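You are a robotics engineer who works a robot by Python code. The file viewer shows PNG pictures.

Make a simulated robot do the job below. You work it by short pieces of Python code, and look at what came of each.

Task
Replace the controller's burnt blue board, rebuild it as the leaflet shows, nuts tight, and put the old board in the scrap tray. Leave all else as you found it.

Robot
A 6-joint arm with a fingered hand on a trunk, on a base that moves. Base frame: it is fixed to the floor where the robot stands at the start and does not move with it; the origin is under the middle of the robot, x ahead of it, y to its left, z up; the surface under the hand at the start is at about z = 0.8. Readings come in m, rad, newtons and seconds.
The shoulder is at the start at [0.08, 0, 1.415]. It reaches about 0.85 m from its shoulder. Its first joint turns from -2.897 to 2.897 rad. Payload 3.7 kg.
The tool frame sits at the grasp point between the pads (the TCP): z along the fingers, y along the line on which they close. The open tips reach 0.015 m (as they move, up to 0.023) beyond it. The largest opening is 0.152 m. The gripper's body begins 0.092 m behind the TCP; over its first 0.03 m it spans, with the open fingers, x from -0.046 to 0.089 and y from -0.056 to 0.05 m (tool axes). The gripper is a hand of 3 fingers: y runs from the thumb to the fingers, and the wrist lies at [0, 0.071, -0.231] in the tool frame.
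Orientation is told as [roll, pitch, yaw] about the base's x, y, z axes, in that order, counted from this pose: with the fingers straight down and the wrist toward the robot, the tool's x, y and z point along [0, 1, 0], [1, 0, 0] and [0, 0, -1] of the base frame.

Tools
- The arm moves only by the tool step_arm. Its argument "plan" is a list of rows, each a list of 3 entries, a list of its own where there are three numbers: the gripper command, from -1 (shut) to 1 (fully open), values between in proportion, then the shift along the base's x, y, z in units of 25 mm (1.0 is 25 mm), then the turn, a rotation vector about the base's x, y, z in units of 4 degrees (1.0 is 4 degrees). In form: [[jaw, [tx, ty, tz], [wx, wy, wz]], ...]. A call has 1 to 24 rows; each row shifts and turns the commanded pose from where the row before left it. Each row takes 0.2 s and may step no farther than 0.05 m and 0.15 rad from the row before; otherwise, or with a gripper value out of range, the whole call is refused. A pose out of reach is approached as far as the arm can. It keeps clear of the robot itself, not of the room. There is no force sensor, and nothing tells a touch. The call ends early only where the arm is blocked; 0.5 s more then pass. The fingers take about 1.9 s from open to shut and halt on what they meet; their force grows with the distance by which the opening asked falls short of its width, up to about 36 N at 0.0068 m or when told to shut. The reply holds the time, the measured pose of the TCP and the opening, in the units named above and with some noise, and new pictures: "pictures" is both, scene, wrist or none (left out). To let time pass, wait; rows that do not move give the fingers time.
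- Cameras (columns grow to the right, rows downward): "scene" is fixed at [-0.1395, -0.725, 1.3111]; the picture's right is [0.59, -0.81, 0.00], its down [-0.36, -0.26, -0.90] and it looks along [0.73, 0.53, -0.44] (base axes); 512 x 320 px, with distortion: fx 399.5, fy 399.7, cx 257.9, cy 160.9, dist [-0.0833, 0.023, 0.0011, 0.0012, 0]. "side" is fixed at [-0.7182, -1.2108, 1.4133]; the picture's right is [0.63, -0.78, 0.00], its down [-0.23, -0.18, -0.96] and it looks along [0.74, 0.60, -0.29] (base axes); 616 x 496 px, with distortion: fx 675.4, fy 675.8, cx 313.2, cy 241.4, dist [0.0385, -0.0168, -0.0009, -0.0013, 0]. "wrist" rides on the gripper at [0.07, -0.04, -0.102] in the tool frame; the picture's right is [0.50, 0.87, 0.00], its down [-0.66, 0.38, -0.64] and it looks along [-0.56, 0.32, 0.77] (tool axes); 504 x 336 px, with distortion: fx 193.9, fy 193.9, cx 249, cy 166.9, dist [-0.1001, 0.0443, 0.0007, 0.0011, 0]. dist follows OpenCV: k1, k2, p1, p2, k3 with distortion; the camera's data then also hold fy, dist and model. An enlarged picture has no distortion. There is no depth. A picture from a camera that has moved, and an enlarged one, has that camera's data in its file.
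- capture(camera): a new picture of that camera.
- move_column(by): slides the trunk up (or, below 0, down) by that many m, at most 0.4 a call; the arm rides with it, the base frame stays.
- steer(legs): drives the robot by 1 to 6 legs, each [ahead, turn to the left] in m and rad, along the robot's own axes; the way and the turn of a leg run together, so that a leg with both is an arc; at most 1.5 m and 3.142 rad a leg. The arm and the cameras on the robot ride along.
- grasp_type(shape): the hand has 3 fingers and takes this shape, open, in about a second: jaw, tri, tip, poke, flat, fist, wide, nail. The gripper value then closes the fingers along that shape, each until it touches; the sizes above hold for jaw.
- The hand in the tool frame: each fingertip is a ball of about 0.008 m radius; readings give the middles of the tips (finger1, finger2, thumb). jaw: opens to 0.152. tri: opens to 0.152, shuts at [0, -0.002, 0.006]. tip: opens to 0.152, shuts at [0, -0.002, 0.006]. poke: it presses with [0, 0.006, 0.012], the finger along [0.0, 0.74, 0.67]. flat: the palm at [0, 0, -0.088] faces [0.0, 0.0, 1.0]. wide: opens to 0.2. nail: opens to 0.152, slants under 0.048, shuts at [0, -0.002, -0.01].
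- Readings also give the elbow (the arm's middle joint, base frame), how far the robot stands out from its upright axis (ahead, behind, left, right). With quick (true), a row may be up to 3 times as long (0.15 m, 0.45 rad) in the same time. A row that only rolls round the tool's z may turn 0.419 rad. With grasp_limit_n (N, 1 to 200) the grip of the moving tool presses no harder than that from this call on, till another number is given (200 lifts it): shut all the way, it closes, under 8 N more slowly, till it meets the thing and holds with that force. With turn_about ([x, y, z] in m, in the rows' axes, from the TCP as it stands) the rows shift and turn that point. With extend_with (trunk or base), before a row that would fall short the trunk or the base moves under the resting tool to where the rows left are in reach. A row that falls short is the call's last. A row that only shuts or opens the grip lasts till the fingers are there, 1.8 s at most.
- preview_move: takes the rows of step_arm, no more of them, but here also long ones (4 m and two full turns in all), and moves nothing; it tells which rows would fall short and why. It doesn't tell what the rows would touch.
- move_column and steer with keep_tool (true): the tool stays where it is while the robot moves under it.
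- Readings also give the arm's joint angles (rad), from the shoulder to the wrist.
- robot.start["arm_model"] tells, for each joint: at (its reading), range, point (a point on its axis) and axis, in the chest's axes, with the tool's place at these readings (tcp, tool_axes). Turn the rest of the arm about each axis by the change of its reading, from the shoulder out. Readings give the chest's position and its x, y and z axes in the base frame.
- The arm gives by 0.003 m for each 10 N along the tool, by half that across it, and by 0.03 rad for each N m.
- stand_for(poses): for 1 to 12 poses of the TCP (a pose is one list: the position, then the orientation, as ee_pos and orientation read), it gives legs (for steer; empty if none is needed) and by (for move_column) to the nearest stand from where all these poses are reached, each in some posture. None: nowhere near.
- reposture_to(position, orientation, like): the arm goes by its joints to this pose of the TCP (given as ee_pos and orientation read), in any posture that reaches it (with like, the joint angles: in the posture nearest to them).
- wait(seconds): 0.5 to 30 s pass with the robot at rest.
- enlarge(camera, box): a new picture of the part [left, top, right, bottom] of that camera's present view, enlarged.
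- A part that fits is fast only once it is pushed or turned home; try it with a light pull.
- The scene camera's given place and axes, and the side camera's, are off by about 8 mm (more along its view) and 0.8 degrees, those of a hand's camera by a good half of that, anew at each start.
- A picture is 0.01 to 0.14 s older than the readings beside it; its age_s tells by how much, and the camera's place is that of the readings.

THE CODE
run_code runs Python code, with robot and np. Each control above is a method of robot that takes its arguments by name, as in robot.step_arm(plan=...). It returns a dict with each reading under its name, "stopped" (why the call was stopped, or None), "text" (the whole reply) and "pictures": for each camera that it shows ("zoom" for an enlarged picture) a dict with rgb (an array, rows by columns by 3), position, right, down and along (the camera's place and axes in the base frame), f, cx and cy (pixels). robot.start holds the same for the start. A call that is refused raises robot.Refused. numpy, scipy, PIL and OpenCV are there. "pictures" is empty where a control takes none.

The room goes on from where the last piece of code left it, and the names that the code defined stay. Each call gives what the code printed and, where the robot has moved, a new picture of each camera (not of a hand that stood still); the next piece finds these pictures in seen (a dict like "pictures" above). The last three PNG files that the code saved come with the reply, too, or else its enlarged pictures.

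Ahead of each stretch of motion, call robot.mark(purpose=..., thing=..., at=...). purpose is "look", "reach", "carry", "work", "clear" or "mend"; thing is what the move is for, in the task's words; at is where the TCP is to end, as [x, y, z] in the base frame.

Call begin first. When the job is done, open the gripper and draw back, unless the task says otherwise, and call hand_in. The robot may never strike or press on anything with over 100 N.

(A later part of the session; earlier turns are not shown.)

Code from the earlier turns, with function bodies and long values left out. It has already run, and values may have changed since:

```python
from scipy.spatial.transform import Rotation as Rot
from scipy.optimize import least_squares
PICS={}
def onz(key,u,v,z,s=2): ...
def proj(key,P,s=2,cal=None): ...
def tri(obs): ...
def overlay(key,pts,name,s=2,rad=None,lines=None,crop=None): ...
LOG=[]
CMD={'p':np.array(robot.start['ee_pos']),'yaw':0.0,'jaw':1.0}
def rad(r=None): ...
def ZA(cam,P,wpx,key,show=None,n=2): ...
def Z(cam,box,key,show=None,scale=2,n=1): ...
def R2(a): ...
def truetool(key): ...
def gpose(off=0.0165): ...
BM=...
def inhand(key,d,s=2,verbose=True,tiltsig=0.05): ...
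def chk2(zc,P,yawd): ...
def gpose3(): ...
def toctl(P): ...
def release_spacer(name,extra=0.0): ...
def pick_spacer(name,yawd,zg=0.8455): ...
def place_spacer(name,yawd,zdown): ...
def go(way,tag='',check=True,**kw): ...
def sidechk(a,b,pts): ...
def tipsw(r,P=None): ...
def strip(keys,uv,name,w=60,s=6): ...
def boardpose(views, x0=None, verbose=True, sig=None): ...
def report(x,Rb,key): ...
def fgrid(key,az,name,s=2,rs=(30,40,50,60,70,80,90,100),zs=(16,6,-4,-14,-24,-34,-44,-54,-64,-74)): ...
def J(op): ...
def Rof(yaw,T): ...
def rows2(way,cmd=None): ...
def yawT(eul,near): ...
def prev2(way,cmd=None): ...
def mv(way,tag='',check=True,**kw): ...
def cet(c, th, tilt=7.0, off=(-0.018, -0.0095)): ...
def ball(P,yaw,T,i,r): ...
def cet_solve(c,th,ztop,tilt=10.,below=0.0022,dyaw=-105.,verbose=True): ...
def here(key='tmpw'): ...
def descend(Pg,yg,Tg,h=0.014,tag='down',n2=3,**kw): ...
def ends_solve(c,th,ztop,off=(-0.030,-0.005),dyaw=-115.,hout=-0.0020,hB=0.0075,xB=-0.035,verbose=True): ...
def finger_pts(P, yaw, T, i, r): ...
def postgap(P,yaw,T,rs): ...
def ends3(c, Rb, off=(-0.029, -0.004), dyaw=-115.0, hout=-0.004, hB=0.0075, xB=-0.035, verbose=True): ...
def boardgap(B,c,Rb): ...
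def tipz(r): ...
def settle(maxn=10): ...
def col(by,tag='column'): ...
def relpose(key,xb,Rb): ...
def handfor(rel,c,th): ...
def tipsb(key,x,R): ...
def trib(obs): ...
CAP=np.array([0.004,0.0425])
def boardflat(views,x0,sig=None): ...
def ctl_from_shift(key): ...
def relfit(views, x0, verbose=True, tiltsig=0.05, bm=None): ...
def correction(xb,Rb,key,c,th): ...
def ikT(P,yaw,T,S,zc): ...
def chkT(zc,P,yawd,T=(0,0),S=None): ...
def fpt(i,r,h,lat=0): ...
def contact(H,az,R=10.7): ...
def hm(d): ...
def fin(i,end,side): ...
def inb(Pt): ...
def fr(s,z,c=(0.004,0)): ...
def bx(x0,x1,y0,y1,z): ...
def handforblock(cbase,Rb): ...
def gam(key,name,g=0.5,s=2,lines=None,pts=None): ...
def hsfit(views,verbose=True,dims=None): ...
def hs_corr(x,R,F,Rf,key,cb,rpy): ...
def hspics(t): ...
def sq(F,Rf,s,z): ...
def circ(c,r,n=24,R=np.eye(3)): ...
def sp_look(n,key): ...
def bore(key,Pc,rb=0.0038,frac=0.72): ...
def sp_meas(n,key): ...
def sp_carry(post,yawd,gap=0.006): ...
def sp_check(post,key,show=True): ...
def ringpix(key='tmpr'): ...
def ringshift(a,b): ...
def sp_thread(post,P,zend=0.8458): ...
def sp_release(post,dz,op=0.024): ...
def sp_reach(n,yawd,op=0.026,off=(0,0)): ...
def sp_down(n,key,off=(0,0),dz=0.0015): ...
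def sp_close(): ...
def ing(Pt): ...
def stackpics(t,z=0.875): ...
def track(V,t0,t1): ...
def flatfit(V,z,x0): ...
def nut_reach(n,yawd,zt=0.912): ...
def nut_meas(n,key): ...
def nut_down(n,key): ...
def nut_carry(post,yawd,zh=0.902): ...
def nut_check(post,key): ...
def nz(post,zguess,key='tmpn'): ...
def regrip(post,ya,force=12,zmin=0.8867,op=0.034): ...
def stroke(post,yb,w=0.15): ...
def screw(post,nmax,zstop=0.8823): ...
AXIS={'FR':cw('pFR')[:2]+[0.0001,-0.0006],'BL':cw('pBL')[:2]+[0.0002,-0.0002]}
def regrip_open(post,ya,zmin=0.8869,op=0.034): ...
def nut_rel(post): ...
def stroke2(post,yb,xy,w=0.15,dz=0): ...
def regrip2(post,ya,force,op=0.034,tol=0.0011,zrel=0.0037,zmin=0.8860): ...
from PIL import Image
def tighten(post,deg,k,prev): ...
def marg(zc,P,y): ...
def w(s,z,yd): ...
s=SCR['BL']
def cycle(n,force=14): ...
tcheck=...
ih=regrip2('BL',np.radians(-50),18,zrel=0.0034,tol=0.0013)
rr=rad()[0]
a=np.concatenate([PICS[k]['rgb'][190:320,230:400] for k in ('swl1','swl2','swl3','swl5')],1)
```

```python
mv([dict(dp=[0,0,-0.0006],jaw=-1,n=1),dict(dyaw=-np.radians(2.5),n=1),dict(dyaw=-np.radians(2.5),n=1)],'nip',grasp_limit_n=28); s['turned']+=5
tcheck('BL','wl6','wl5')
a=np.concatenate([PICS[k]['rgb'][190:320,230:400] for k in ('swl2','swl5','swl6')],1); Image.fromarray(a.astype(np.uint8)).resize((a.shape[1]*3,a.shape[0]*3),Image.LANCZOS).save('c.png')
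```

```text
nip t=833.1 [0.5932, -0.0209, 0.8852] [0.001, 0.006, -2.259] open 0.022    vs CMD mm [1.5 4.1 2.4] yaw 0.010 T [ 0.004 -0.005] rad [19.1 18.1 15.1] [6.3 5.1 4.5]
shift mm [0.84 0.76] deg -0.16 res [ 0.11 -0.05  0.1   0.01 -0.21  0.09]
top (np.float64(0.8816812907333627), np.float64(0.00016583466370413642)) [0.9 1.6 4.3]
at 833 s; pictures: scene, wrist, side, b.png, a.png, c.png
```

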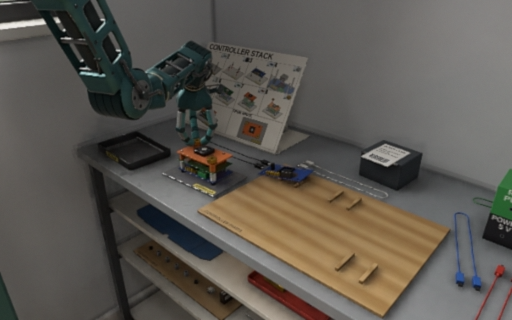

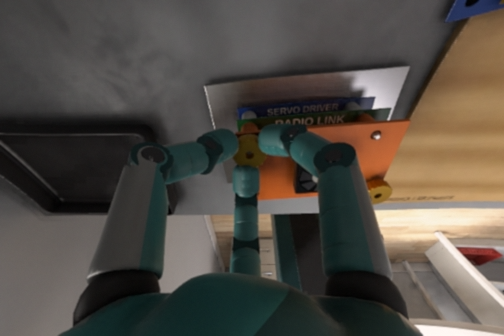

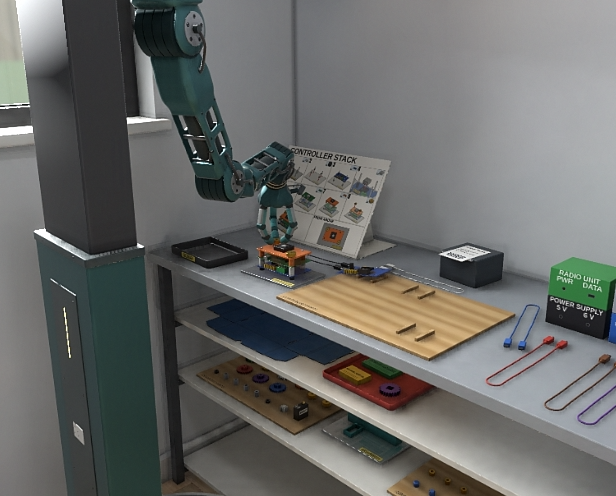

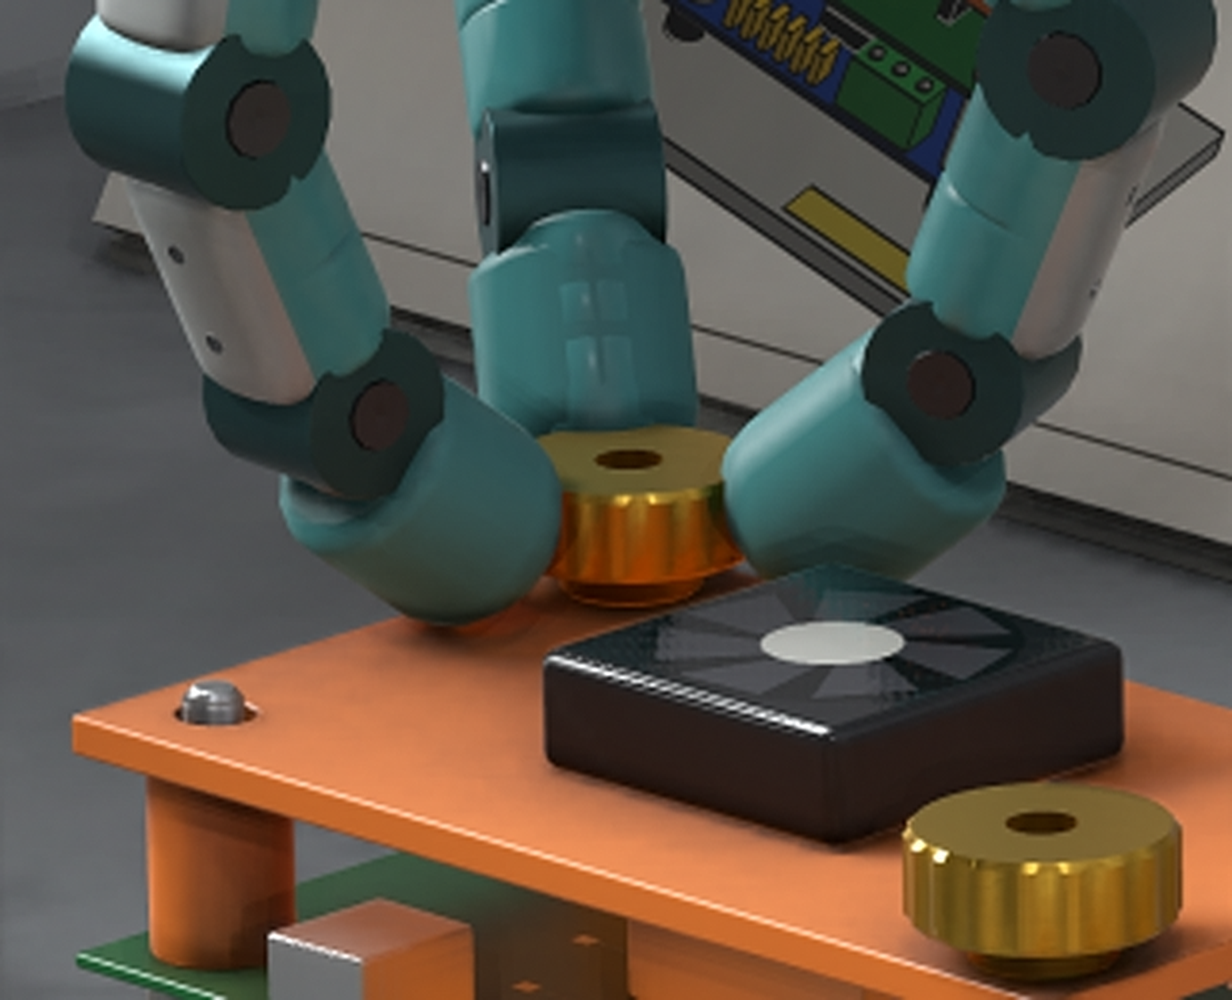

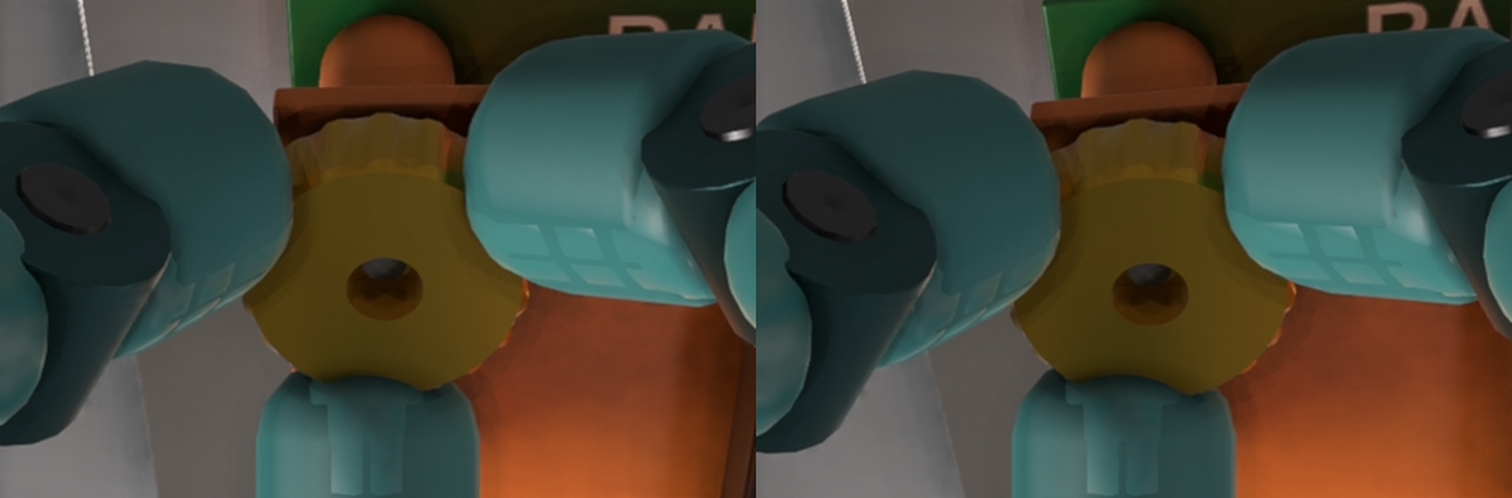

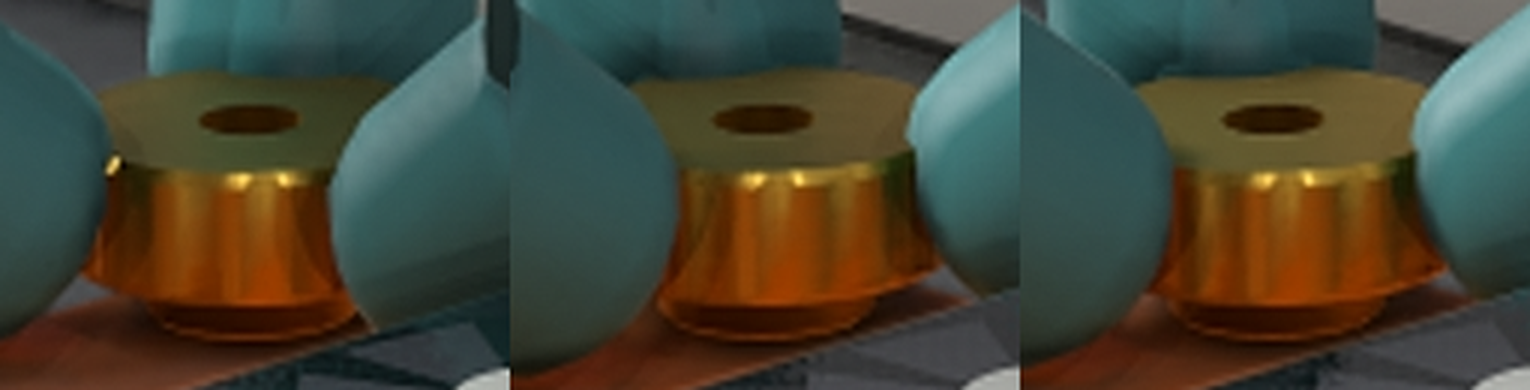

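```python
ZA('side',np.array([0.68,-0.25,0.82]),100,'ob_side',show='a.png',n=3)
ZA('scene',np.array([0.68,-0.25,0.82]),85,'ob_scene',show='b.png',n=3)
Z('scene',[90,122,180,178],'tray_scene',show='c.png',n=3)
print(BM,CAP)
```

```text
{'hFL': (-0.0278, 0.055, 0), 'hFR': (-0.0278, -0.055, 0), 'hBL': (0.0278, 0.055, 0), 'hBR': (0.0278, -0.042, 0), 'cFL': (-0.0375, 0.065, 0), 'cFR': (-0.0375, -0.065, 0), 'cBL': (0.0375, 0.065, 0), 'cBR': (0.0375, -0.065, 0), 'fan': (0, 0, 0.012)} [0.004  0.0425]
at 833 s; pictures: a.png, b.png, c.png
```

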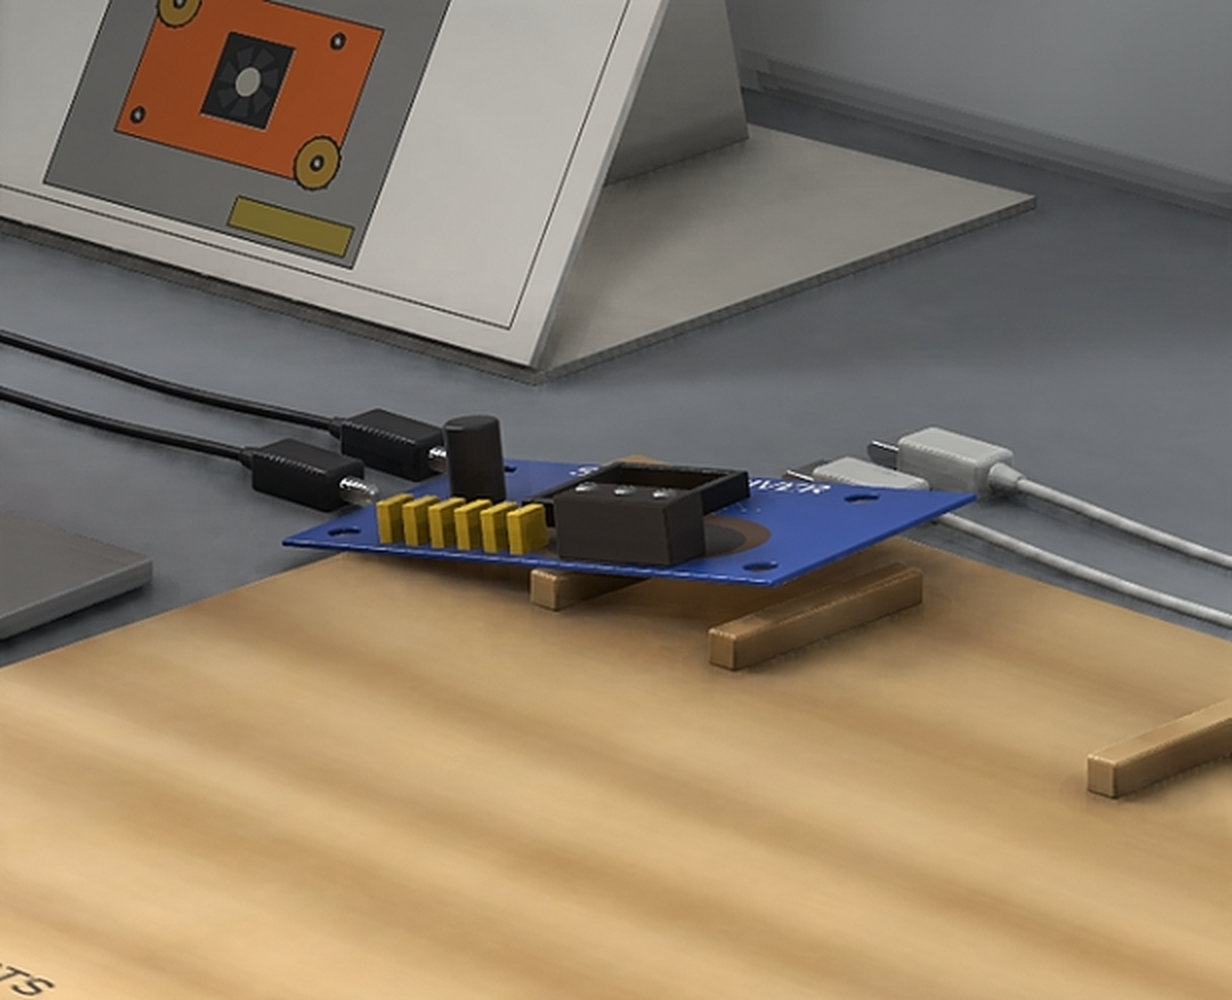

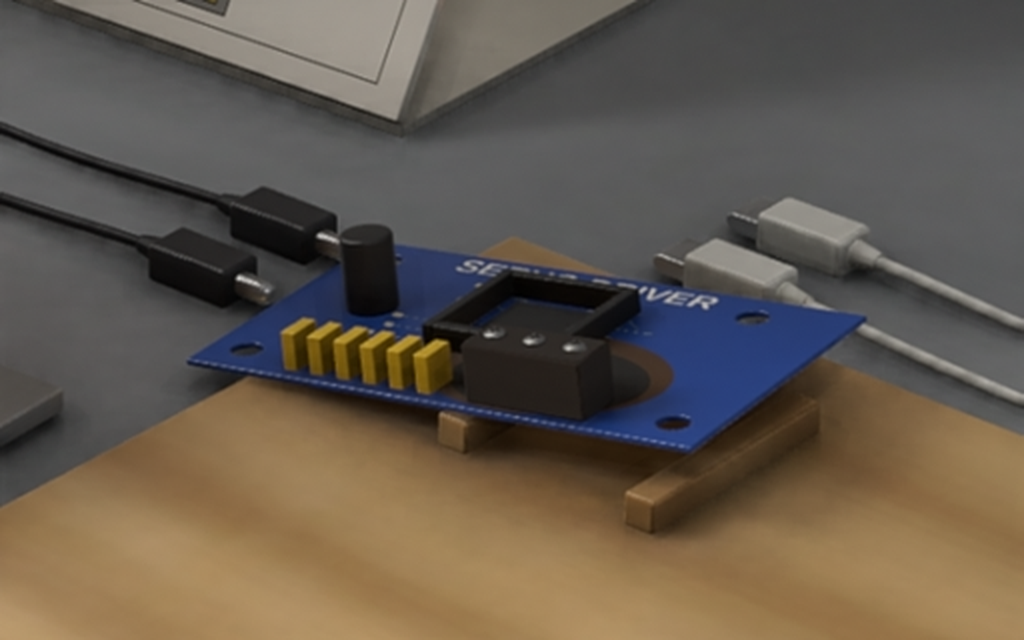

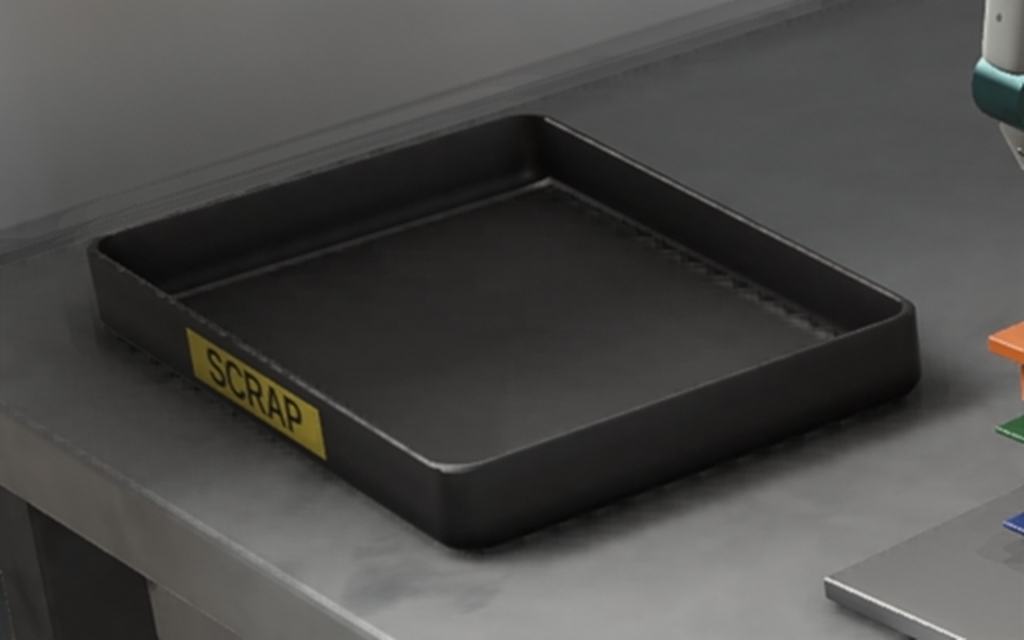

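```python
V={'ob_side':{'cFL':(283,540),'cFR':(775,581),'cBR':(976,493),'hFL':(344,531),'hFR':(760,567),'hBR':(861,497)},
   'ob_scene':{'cFL':(188,360),'cFR':(688,447),'cBR':(866,316),'hFL':(246,349),'hFR':(673,422),'hBR':(751,318)}}
xb,Rb=boardpose(V,np.r_[0.68,-0.2533,0.8162,np.radians([-8.79,0.82,-1.19])])
capb=xb[:3]+Rb@np.r_[CAP,0]; capt=xb[:3]+Rb@np.r_[CAP,0.017]; print(capb,capt, tri([('ob_side',472,424,2),('ob_scene',367,234,2)]))
Z('side',[165,225,255,280],'tray_side',show='a.png',n=3)
# recent wrist pictures that show the tray
Z('wrist',[0,110,200,240],'tray_wrist',n=2); im=PICS['tray_wrist']['rgb'].astype(float); im=(255*(im/255)**0.55).astype(np.uint8); Image.fromarray(im).resize((im.shape[1]*2,im.shape[0]*2),Image.LANCZOS).save('b.png')
```

```text
centre [ 0.6803 -0.2531  0.8162] rpy deg [-8.81  0.72 -1.31] rms 0.8 sd [0.77 0.49 0.41 0.12 0.2  0.16]
[ 0.6852 -0.2112  0.8097] [ 0.6855 -0.2086  0.8265] (array([ 0.6865, -0.2081,  0.8262]), [np.float64(0.02), np.float64(0.02)])
at 833 s; pictures: a.png, b.png
```

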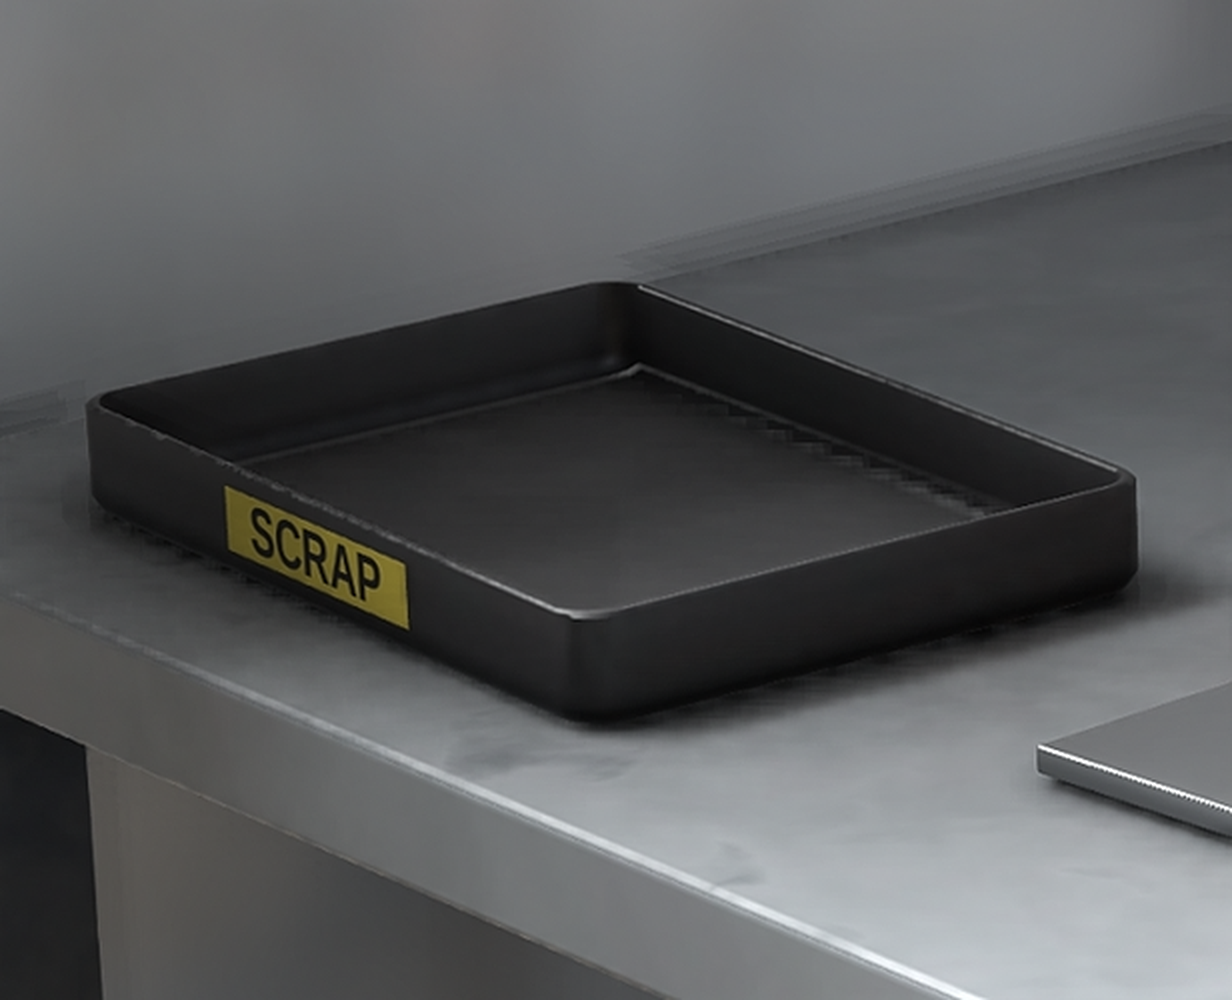

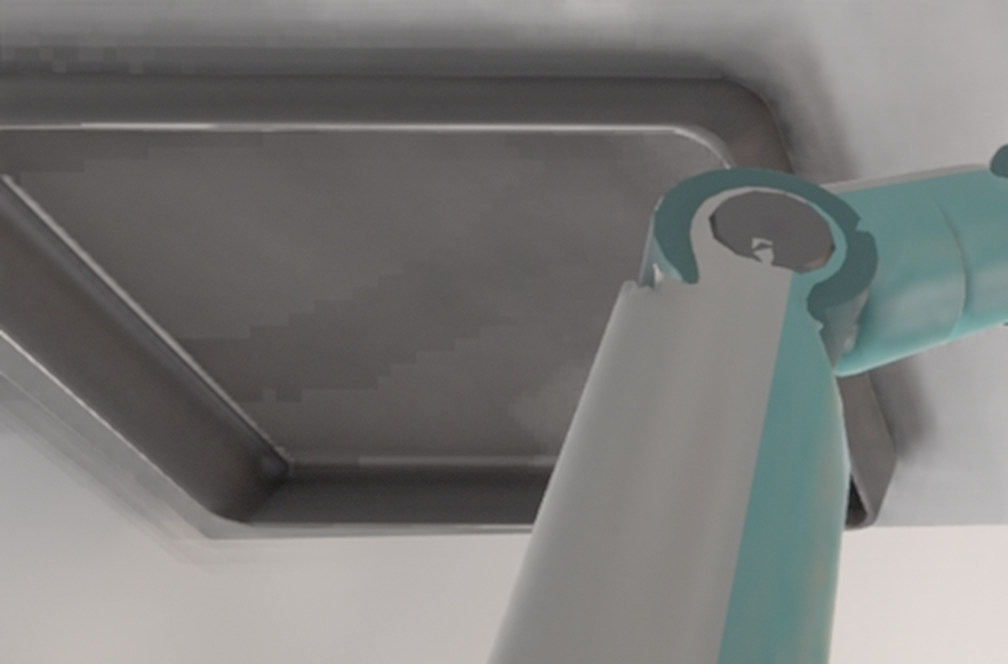

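```python
E={'tray_side':{'F':[(160,435),(400,541),(540,606)],'R':[(700,588),(950,525),(1100,489)],'B':[(700,308),(900,385),(1100,462)],'L':[(200,370),(400,323),(570,285)]},
   'tray_scene':{'F':[(150,286),(300,383),(400,447)],'R':[(550,440),(700,388),(870,328)],'B':[(600,146),(750,222),(880,287)],'L':[(200,205),(350,160),(490,119)]},
   'tray_wrist':{'B':[(200,129),(600,130)],'F':[(300,538),(500,532)],'L':[(20,350),(180,500)]}}
def f(x):
    c=x[:2]; th=x[2]; ex=np.array([np.cos(th),np.sin(th)]); ey=np.array([-np.sin(th),np.cos(th)]); out=[]
    for k,d in E.items():
        for n,L in d.items():
            for u,v in L:
                P=onz(k,u,v,x[5])[:2]-c
                out.append({'F':P@ex+x[3]/2,'B':P@ex-x[3]/2,'R':P@ey+x[4]/2,'L':P@ey-x[4]/2}[n])
    return np.array(out)*1e3
r=least_squares(f,[0.55,0.2,-0.17,0.14,0.19,0.825],x_scale=1e-3,loss='soft_l1'); TR=r.x; print(TR.round(4),np.degrees(TR[2]),r.fun.round(1))
print('floor corner',tri([('tray_side',638,365,2),('tray_scene',549,179,2)]))
Rt=Rot.from_rotvec([0,0,TR[2]]).as_matrix()
print([ (np.r_[TR[:2],0]+Rt@[a*TR[3]/2,b*TR[4]/2,0])[:2].round(3) for a,b in [(-1,-1),(1,-1),(1,1),(-1,1)]])
yb,Tb=yawT(xb[3:],0); print(np.degrees(yb),Tb)
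Pg=xb[:3]+Rb@np.r_[CAP,0.0165]; print('grasp',Pg)
Pt=np.r_[TR[:2],0.805]+Rt@np.r_[CAP,0.0165]; print('tray tcp',Pt)
for zc in [1.22,1.26,1.30,1.33,1.36]:
    print(zc,'grasp',[chkT(zc,Pg,y,Tb) for y in (-70,-91,-110,-130)])
    print('     tray',[chkT(zc,Pt,y) for y in (-80,-100,-115,-125)])
```

```text
[ 0.5452  0.1966 -0.1742  0.1377  0.1996  0.8261] -9.980452783614322 [ 0.8  0.2 -1.2  0.   0.3 -0.5 -0.3 -0.4 -0.5 -2.1 -0.6 -0.5  1.3  0.4 -0.   0.  -0.1  0.3 -0.2  0.   0.6  0.7  1.3  1.2  0.2  0.7 -4.  -0.2 -2.9  0.8]
floor corner (array([0.6244, 0.2703, 0.809 ]), [np.float64(0.25), np.float64(0.25)])
[array([0.46, 0.11]), array([0.596, 0.086]), array([0.63 , 0.283]), array([0.495, 0.307])]
-1.2582411049748834 [-0.1534  0.016 ]
grasp [ 0.6855 -0.2087  0.826 ]
tray tcp [0.5565 0.2378 0.8215]
1.22 grasp ['NO(m-0.00 el0.76 err0.0)', 'ok(m0.11 el1.01 err0.0)', 'ok(m0.24 el1.19 err0.0)', 'ok(m0.38 el1.34 err0.0)']
     tray ['ok(m0.52 el1.03 err0.0)', 'ok(m0.51 el1.18 err0.0)', 'ok(m0.24 el1.24 err0.0)', 'ok(m0.05 el1.27 err0.0)']
1.26 grasp ['ok(m0.15 el0.58 err0.0)', 'ok(m0.22 el0.90 err0.0)', 'ok(m0.35 el1.09 err0.0)', 'ok(m0.50 el1.25 err0.0)']
     tray ['ok(m0.63 el0.91 err0.0)', 'ok(m0.57 el1.07 err0.0)', 'ok(m0.27 el1.14 err0.0)', 'ok(m0.07 el1.17 err0.0)']
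1.3 grasp ['NO(m0.20 el0.24 err4.4)', 'ok(m0.36 el0.72 err0.0)', 'ok(m0.47 el0.96 err0.0)', 'ok(m0.62 el1.13 err0.0)']
     tray ['ok(m0.69 el0.73 err0.0)', 'ok(m0.64 el0.93 err0.0)', 'ok(m0.32 el1.01 err0.0)', 'ok(m0.09 el1.03 err0.0)']
1.33 grasp ['NO(m0.20 el0.24 err14.1)', 'ok(m0.46 el0.49 err0.0)', 'ok(m0.58 el0.82 err0.0)', 'ok(m0.72 el1.02 err0.0)']
     tray ['ok(m0.45 el0.49 err0.0)', 'ok(m0.71 el0.77 err0.0)', 'ok(m0.36 el0.87 err0.0)', 'ok(m0.11 el0.90 err0.0)']
1.36 grasp ['NO(m0.20 el0.24 err24.9)', 'NO(m0.20 el0.24 err7.3)', 'ok(m0.59 el0.63 err0.0)', 'ok(m0.84 el0.87 err0.0)']
     tray ['NO(m0.20 el0.24 err8.1)', 'ok(m0.50 el0.53 err0.0)', 'ok(m0.43 el0.68 err0.0)', 'ok(m0.15 el0.73 err0.0)']
at 833 s; pictures: none, as the robot has not moved
```

```python
for i,(t,r_) in enumerate(LOG[:200]):
    if r_['opening']<0.013 and t in ('close','grip','lift'): print(i,t,r_['ee_pos'],r_['opening'],rad(r_))
nrm=Rb[:,2]; Pg=xb[:3]+Rb@np.r_[CAP,0.0172]+[0.0003,0.0002,0]; yg=yb-np.pi/2; Tg=Tb.copy()
e0=np.array([0.0015,0.0015,0.002])
Pa=Pg+0.026*nrm-e0; H=0.10
robot.mark(purpose='clear',thing='the tightened back left nut',at=[*AXIS['BL'],0.905])
c=CMD['p'].copy()
mv([dict(jaw=J(0.036),n=2),dict(z=c[2]+0.008,n=1),dict(z=c[2]+0.02,n=1)],'let go+up',grasp_limit_n=9)
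robot.mark(purpose='reach',thing='the old burnt blue board, by its capacitor',at=Pg.tolist())
p0=CMD['p'].copy(); y0=CMD['yaw']; Ph=Pa+[0,0,H]
def w(s,z,n): return dict(p=[*(p0[:2]+s*(Ph[:2]-p0[:2])),z],yaw=y0+s*(yg-y0),T=s*Tg,jaw=J(0.023),n=n)
way=[dict(w(0.05,0.918,1),jaw=J(0.036)),w(0.18,0.930,1),w(0.84,Ph[2]-0.001,4),w(0.96,Ph[2],1),w(1,Ph[2],1)]
prev2(way); mv(way,'over old board')
ZA('wrist',capt,200,'ob_w0',show='a.png',n=2)
Z('side',[235,222,338,305],'ctl_fin',n=3,show='b.png')
```

```text
99 close [0.5324, -0.1325, 0.8461] 0.0078 (array([12.3, 15.4, 12.3]), array([6.3, 5.4, 6.1]))
100 lift [0.5324, -0.133, 0.912] 0.0069 (array([12.3, 14.7, 11.7]), array([6.3, 7.3, 5.7]))
106 close [0.5871, -0.1199, 0.8455] 0.0066 (array([12.8, 13. , 11.4]), array([7.4, 6.9, 5.4]))
107 lift [0.5872, -0.1223, 0.9138] 0.0066 (array([12.8, 12.6, 11.4]), array([7.4, 7.7, 5.4]))
112 close [0.5372, -0.0189, 0.8468] 0.007 (array([12.3, 13.8, 11. ]), array([6.6, 5.8, 6.7]))
113 lift [0.5388, -0.0197, 0.914] 0.0073 (array([13.8, 13.8, 11.3]), array([7.5, 5.8, 7.2]))
118 close [0.5931, -0.0242, 0.8462] 0.0069 (array([12.7, 13.6, 12. ]), array([7. , 7. , 6.8]))
119 lift [0.594, -0.0241, 0.9148] 0.0072 (array([12.7, 13.6, 12. ]), array([7. , 7. , 6.8]))
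172 close [0.4525, -0.5044, 0.8329] 0.0093 (array([13.1, 13. , 11.1]), array([5.9, 5.2, 5.1]))
195 close [0.5771, -0.2253, 0.8319] 0.01 (array([14.2, 12.9, 13.1]), array([6.1, 5.5, 5.9]))
let go+up t=835.1 [0.5931, -0.0226, 0.9035] [0.0, 0.006, -2.274] open 0.0365    vs CMD mm [1.4 2.4 0.7] yaw -0.005 T [ 0.005 -0.004] rad [26.3 25.8 25.7] [6.5 5.9 5.3]
8 every row is in reach
fingertips at the last pose, as now bent (base frame): [[0.708, -0.218, 0.949], [0.662, -0.217, 0.949], [0.686, -0.179, 0.943]]
over old board t=837.0 [0.6842, -0.2034, 0.9556] [-0.01, -0.149, -1.595] open 0.0218    vs CMD mm [-0.5  2.5  5.2] yaw -0.003 T [ 0.005 -0.002] rad [19.1 19.  18.7] [5.9 6.3 6.7]
at 837 s; pictures: scene, wrist, side, a.png, b.png
```

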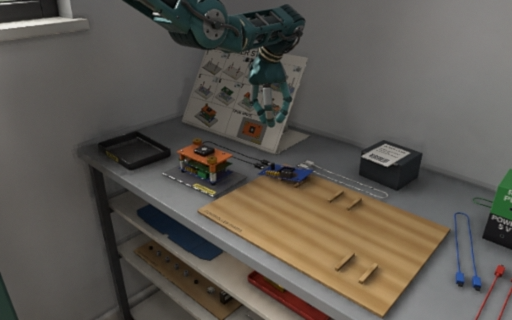

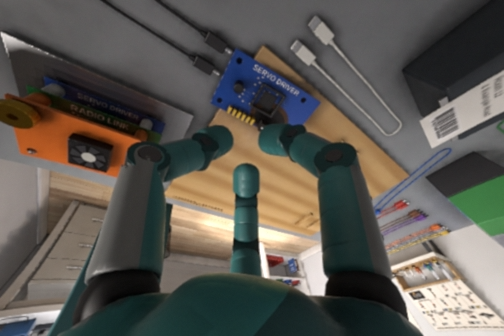

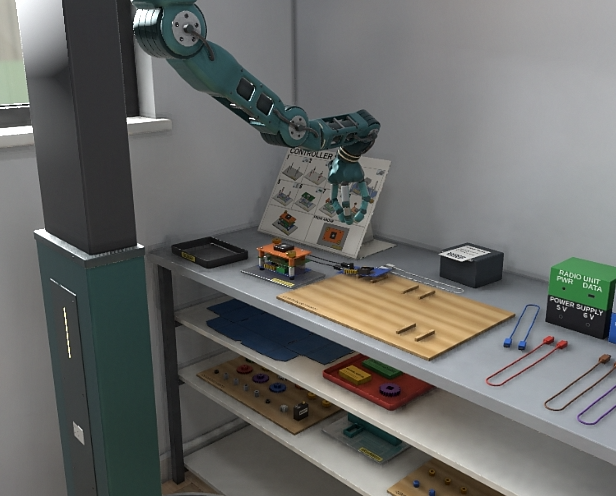

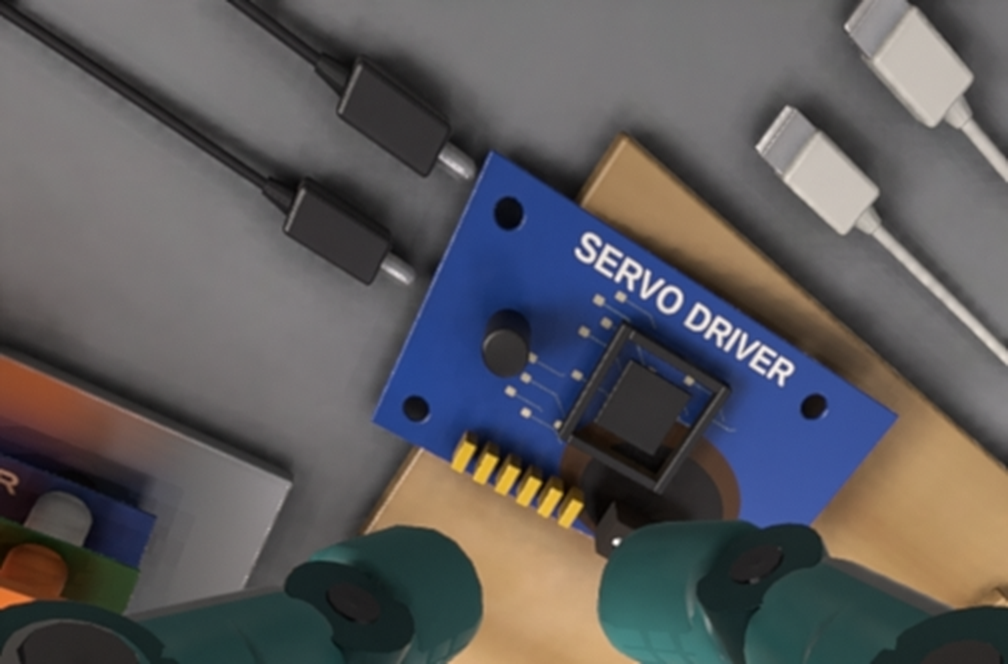

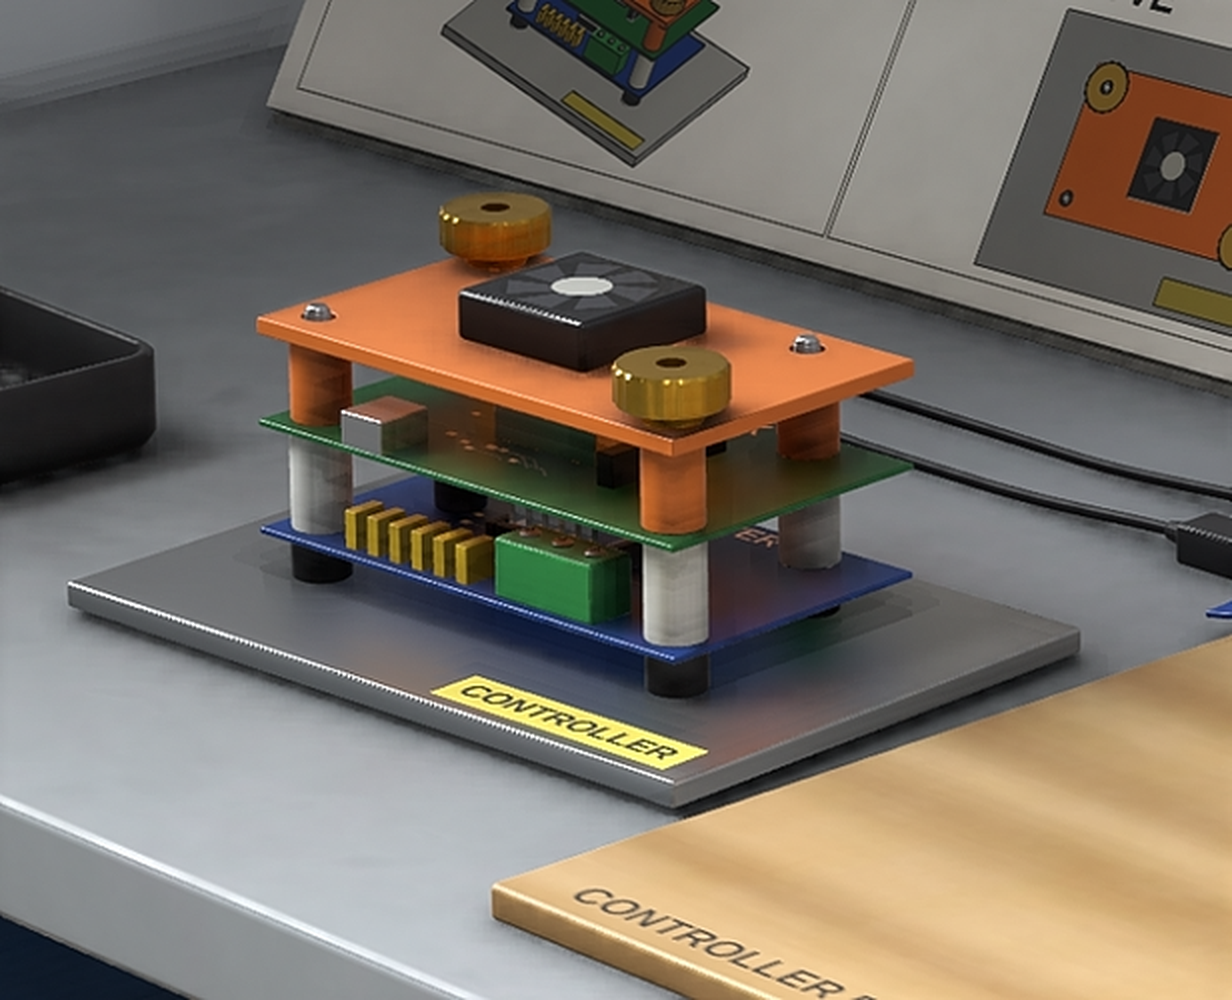

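```python
V['ob_w0']={'cBL':(491,152),'cFL':(373,420),'cBR':(898,414),'hBL':(508,213),'hFL':(416,408),'hBR':(813,406)}
xb,Rb=boardpose(V,xb); capt=xb[:3]+Rb@np.r_[CAP,0.017]; print(capt,proj('ob_w0',capt))
col(-0.104)
ZA('wrist',capt,150,'ob_w1',n=2); P,Eo=truetool('ob_w1'); print(P,yawT(Eo,CMD['yaw']))
Pg=xb[:3]+Rb@np.r_[CAP,0.0172]
print('TCP in board axes from grasp',(Rb.T@(P-Pg)*1e3).round(1))
overlay('ob_w1',[capt]+[xb[:3]+Rb@np.array(BM[n]) for n in ('cBL','cFL','hBL','hFL','hBR')],'a.png')
```

```text
centre [ 0.68   -0.2531  0.8163] rpy deg [-8.73  0.85 -1.07] rms 0.9 sd [0.13 0.11 0.12 0.11 0.2  0.1 ]
[ 0.685  -0.2086  0.8266] [506.9755 348.0399]
column t=838.8 [0.684, -0.2044, 0.8521] [-0.01, -0.15, -1.597] open 0.0218    vs CMD mm [-0.7  1.5  5.7] chest 1.3162 rad [19.1 19.  18.7] [5.9 6.3 6.7]
[ 0.6837 -0.2036  0.8517] (np.float64(-1.597776837343417), array([-0.1502,  0.0156]))
TCP in board axes from grasp [-1.8  1.  25.3]
at 839 s; pictures: scene, wrist, side, a.png
```

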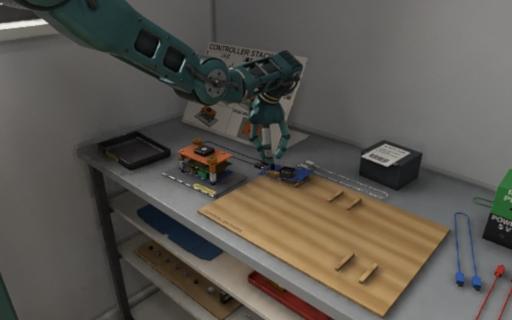

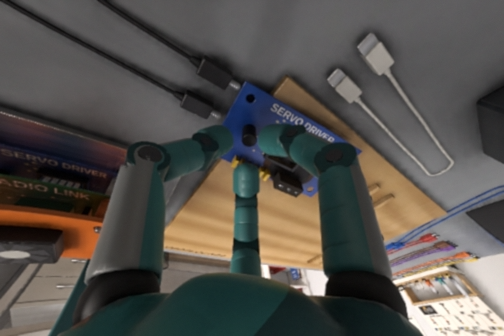

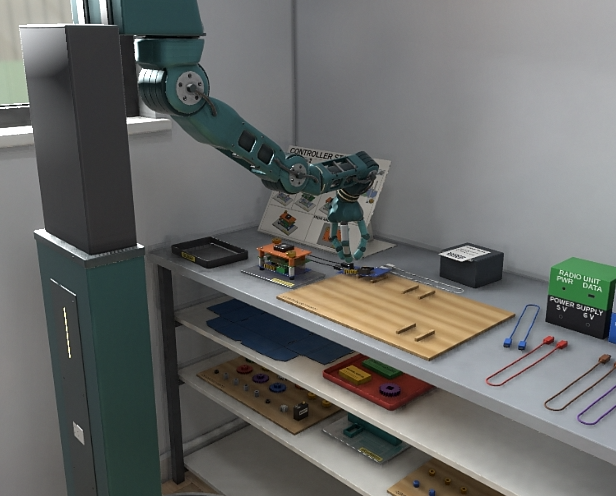

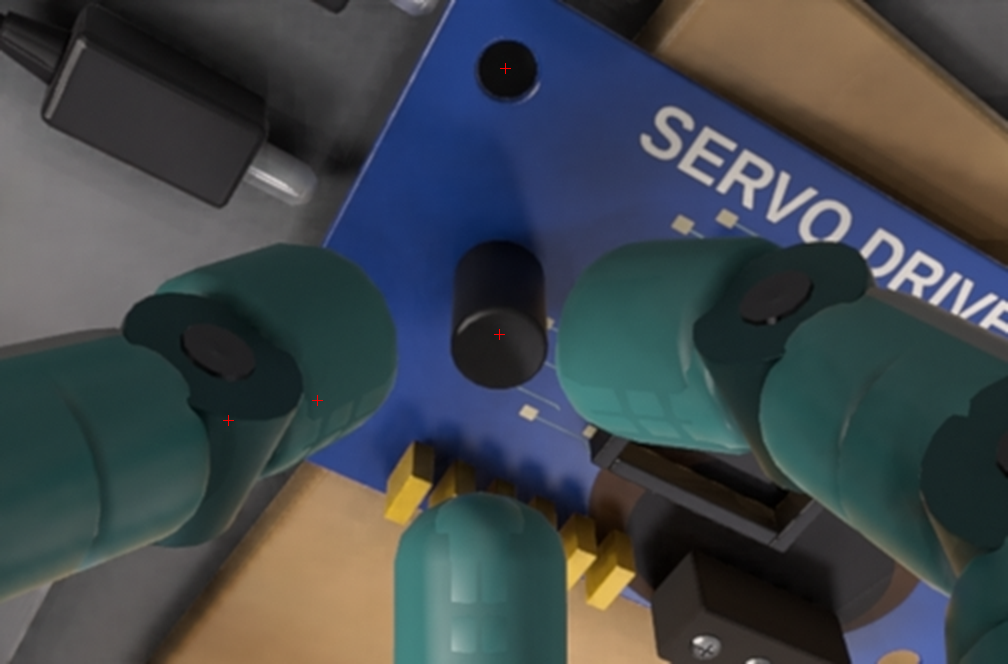

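```python
nrm=Rb[:,2]; Pg=xb[:3]+Rb@np.r_[CAP+[-0.0004,0],0.0175]; dp=Pg-P
lat=dp-nrm*(dp@nrm)
mv([dict(dp=lat-0.006*nrm,n=1),dict(dp=-0.012*nrm,n=1),dict(dp=nrm*(dp@nrm+0.018+0.001),n=1)],'down')
ZA('wrist',capt,130,'ob_w2',n=2); P,Eo=truetool('ob_w2')
print('TCP in board axes from grasp',(Rb.T@(P-Pg)*1e3).round(1))
overlay('ob_w2',[capt,P]+[xb[:3]+Rb@np.array(BM[n]) for n in ('cBL','cFL','hBL','hFL','hBR')],'a.png')
ZA('side',capt,50,'ob_s2',show='b.png',n=2)
```

```text
down t=839.8 [0.6855, -0.2071, 0.8277] [-0.008, -0.15, -1.597] open 0.0222    vs CMD mm [-0.1  3.5  4.9] yaw -0.005 T [ 0.004 -0.004] rad [19.1 19.  18.7] [5.9 6.3 6.7]
TCP in board axes from grasp [-0.1  1.3  0.6]
at 840 s; pictures: scene, wrist, side, a.png, b.png
```

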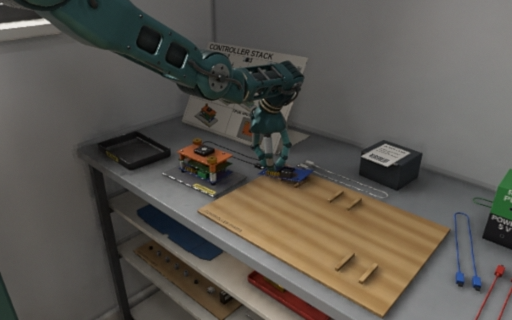

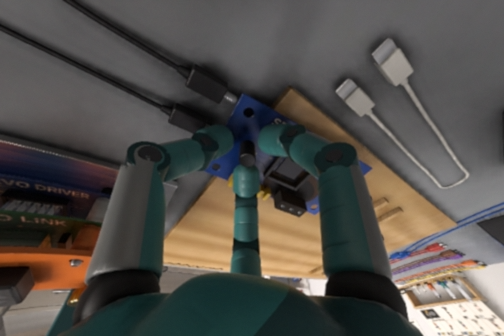

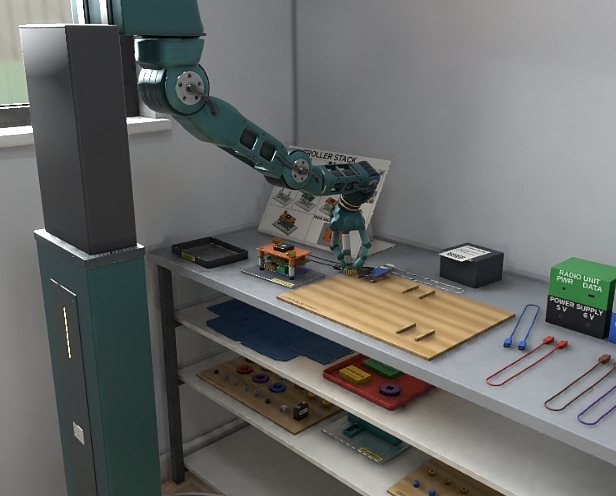

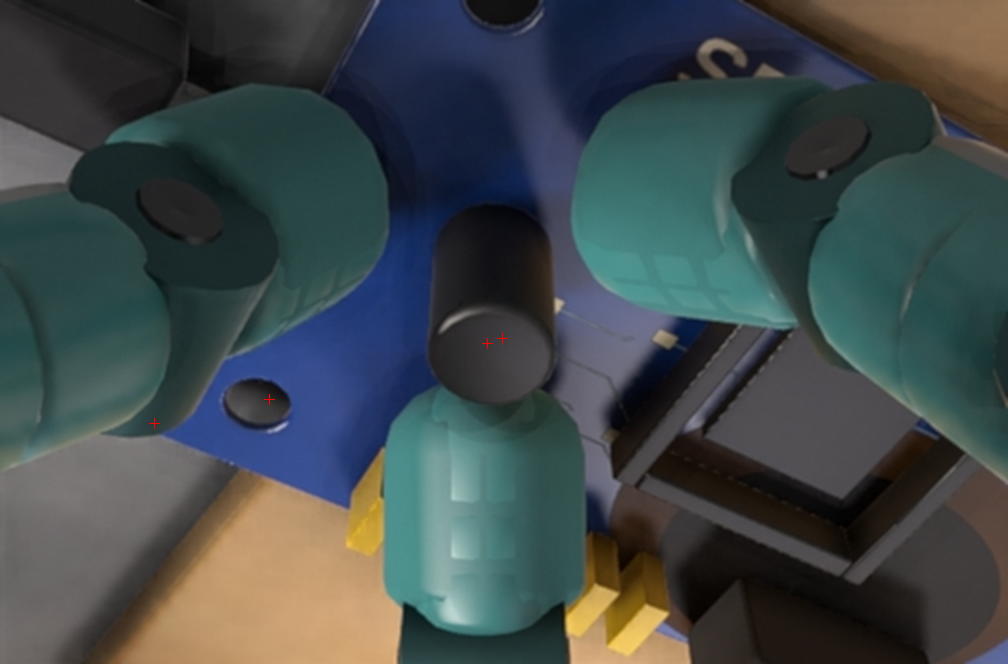

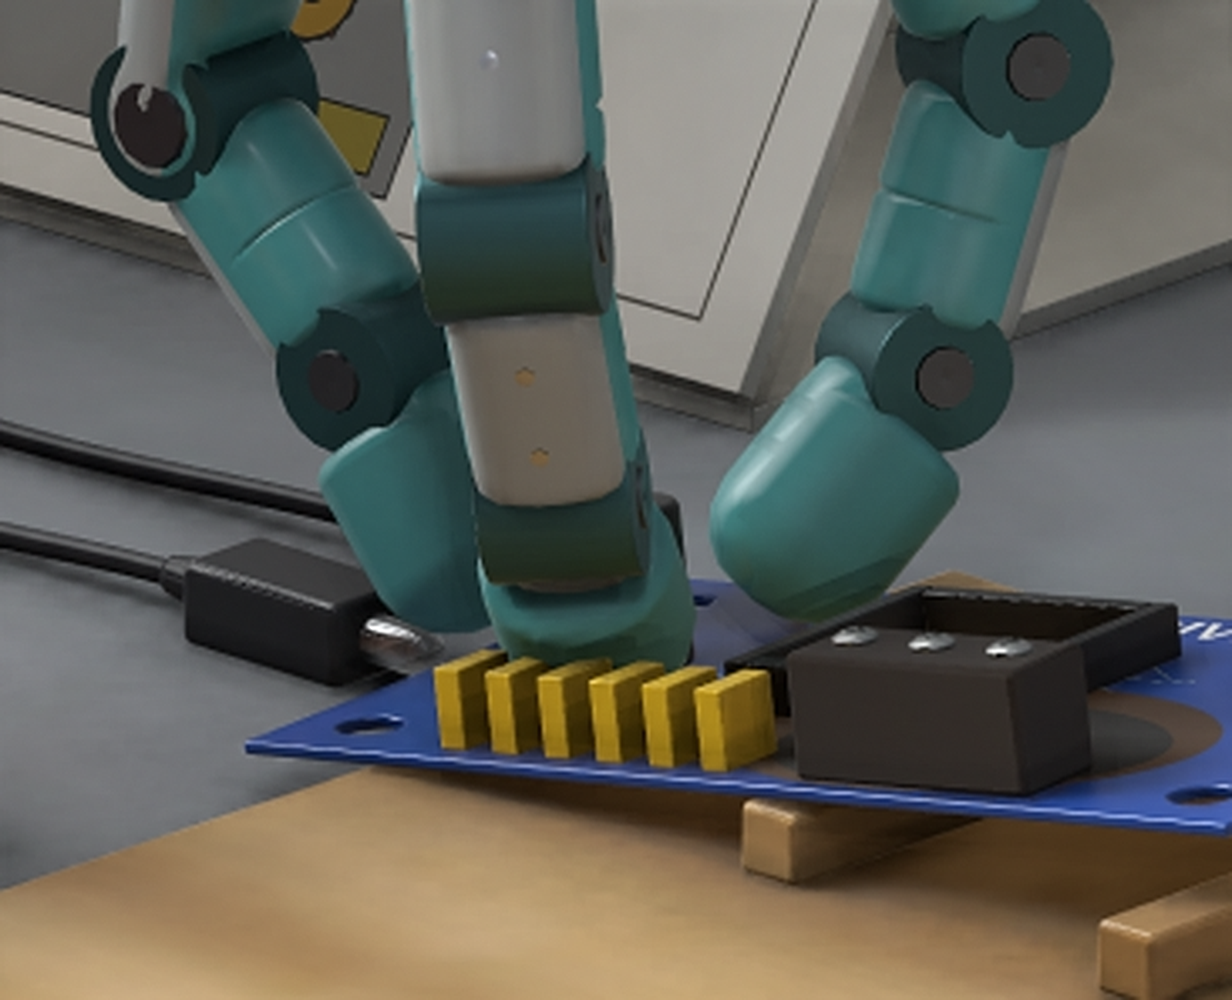

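```python
r=mv([dict(jaw=-1,n=1)],'close',grasp_limit_n=9)
rr=rad(r)[0].mean(); print(rr)
Rt=Rot.from_rotvec([0,0,TR[2]]).as_matrix(); Pt=np.r_[TR[:2],0.806]+Rt@np.r_[CAP,0.018]
if 11.5<rr<15.5:
    robot.mark(purpose='carry',thing='the old burnt blue board to the scrap tray',at=Pt.tolist())
    col(0.025,'lift')
ZA('wrist',CMD['p']-[0,0.02,0.015],230,'ob_w3',show='a.png',n=2)
ZA('side',np.array([0.68,-0.25,0.84]),100,'ob_s3',show='b.png',n=2)
```

```text
close t=841.0 [0.6852, -0.207, 0.8275] [-0.01, -0.15, -1.597] open 0.007    vs CMD mm [-0.4  3.6  4.7] yaw -0.005 T [ 0.004 -0.002] rad [11.6 12.7 11.7] [5.8 5.7 5.4]
12.0
lift t=842.0 [0.6848, -0.2084, 0.8509] [-0.01, -0.149, -1.597] open 0.007    vs CMD mm [-0.8  2.2  3.1] chest 1.3392 rad [11.6 13.  11.7] [5.8 6.7 5.4]
at 842 s; pictures: scene, wrist, side, a.png, b.png
```

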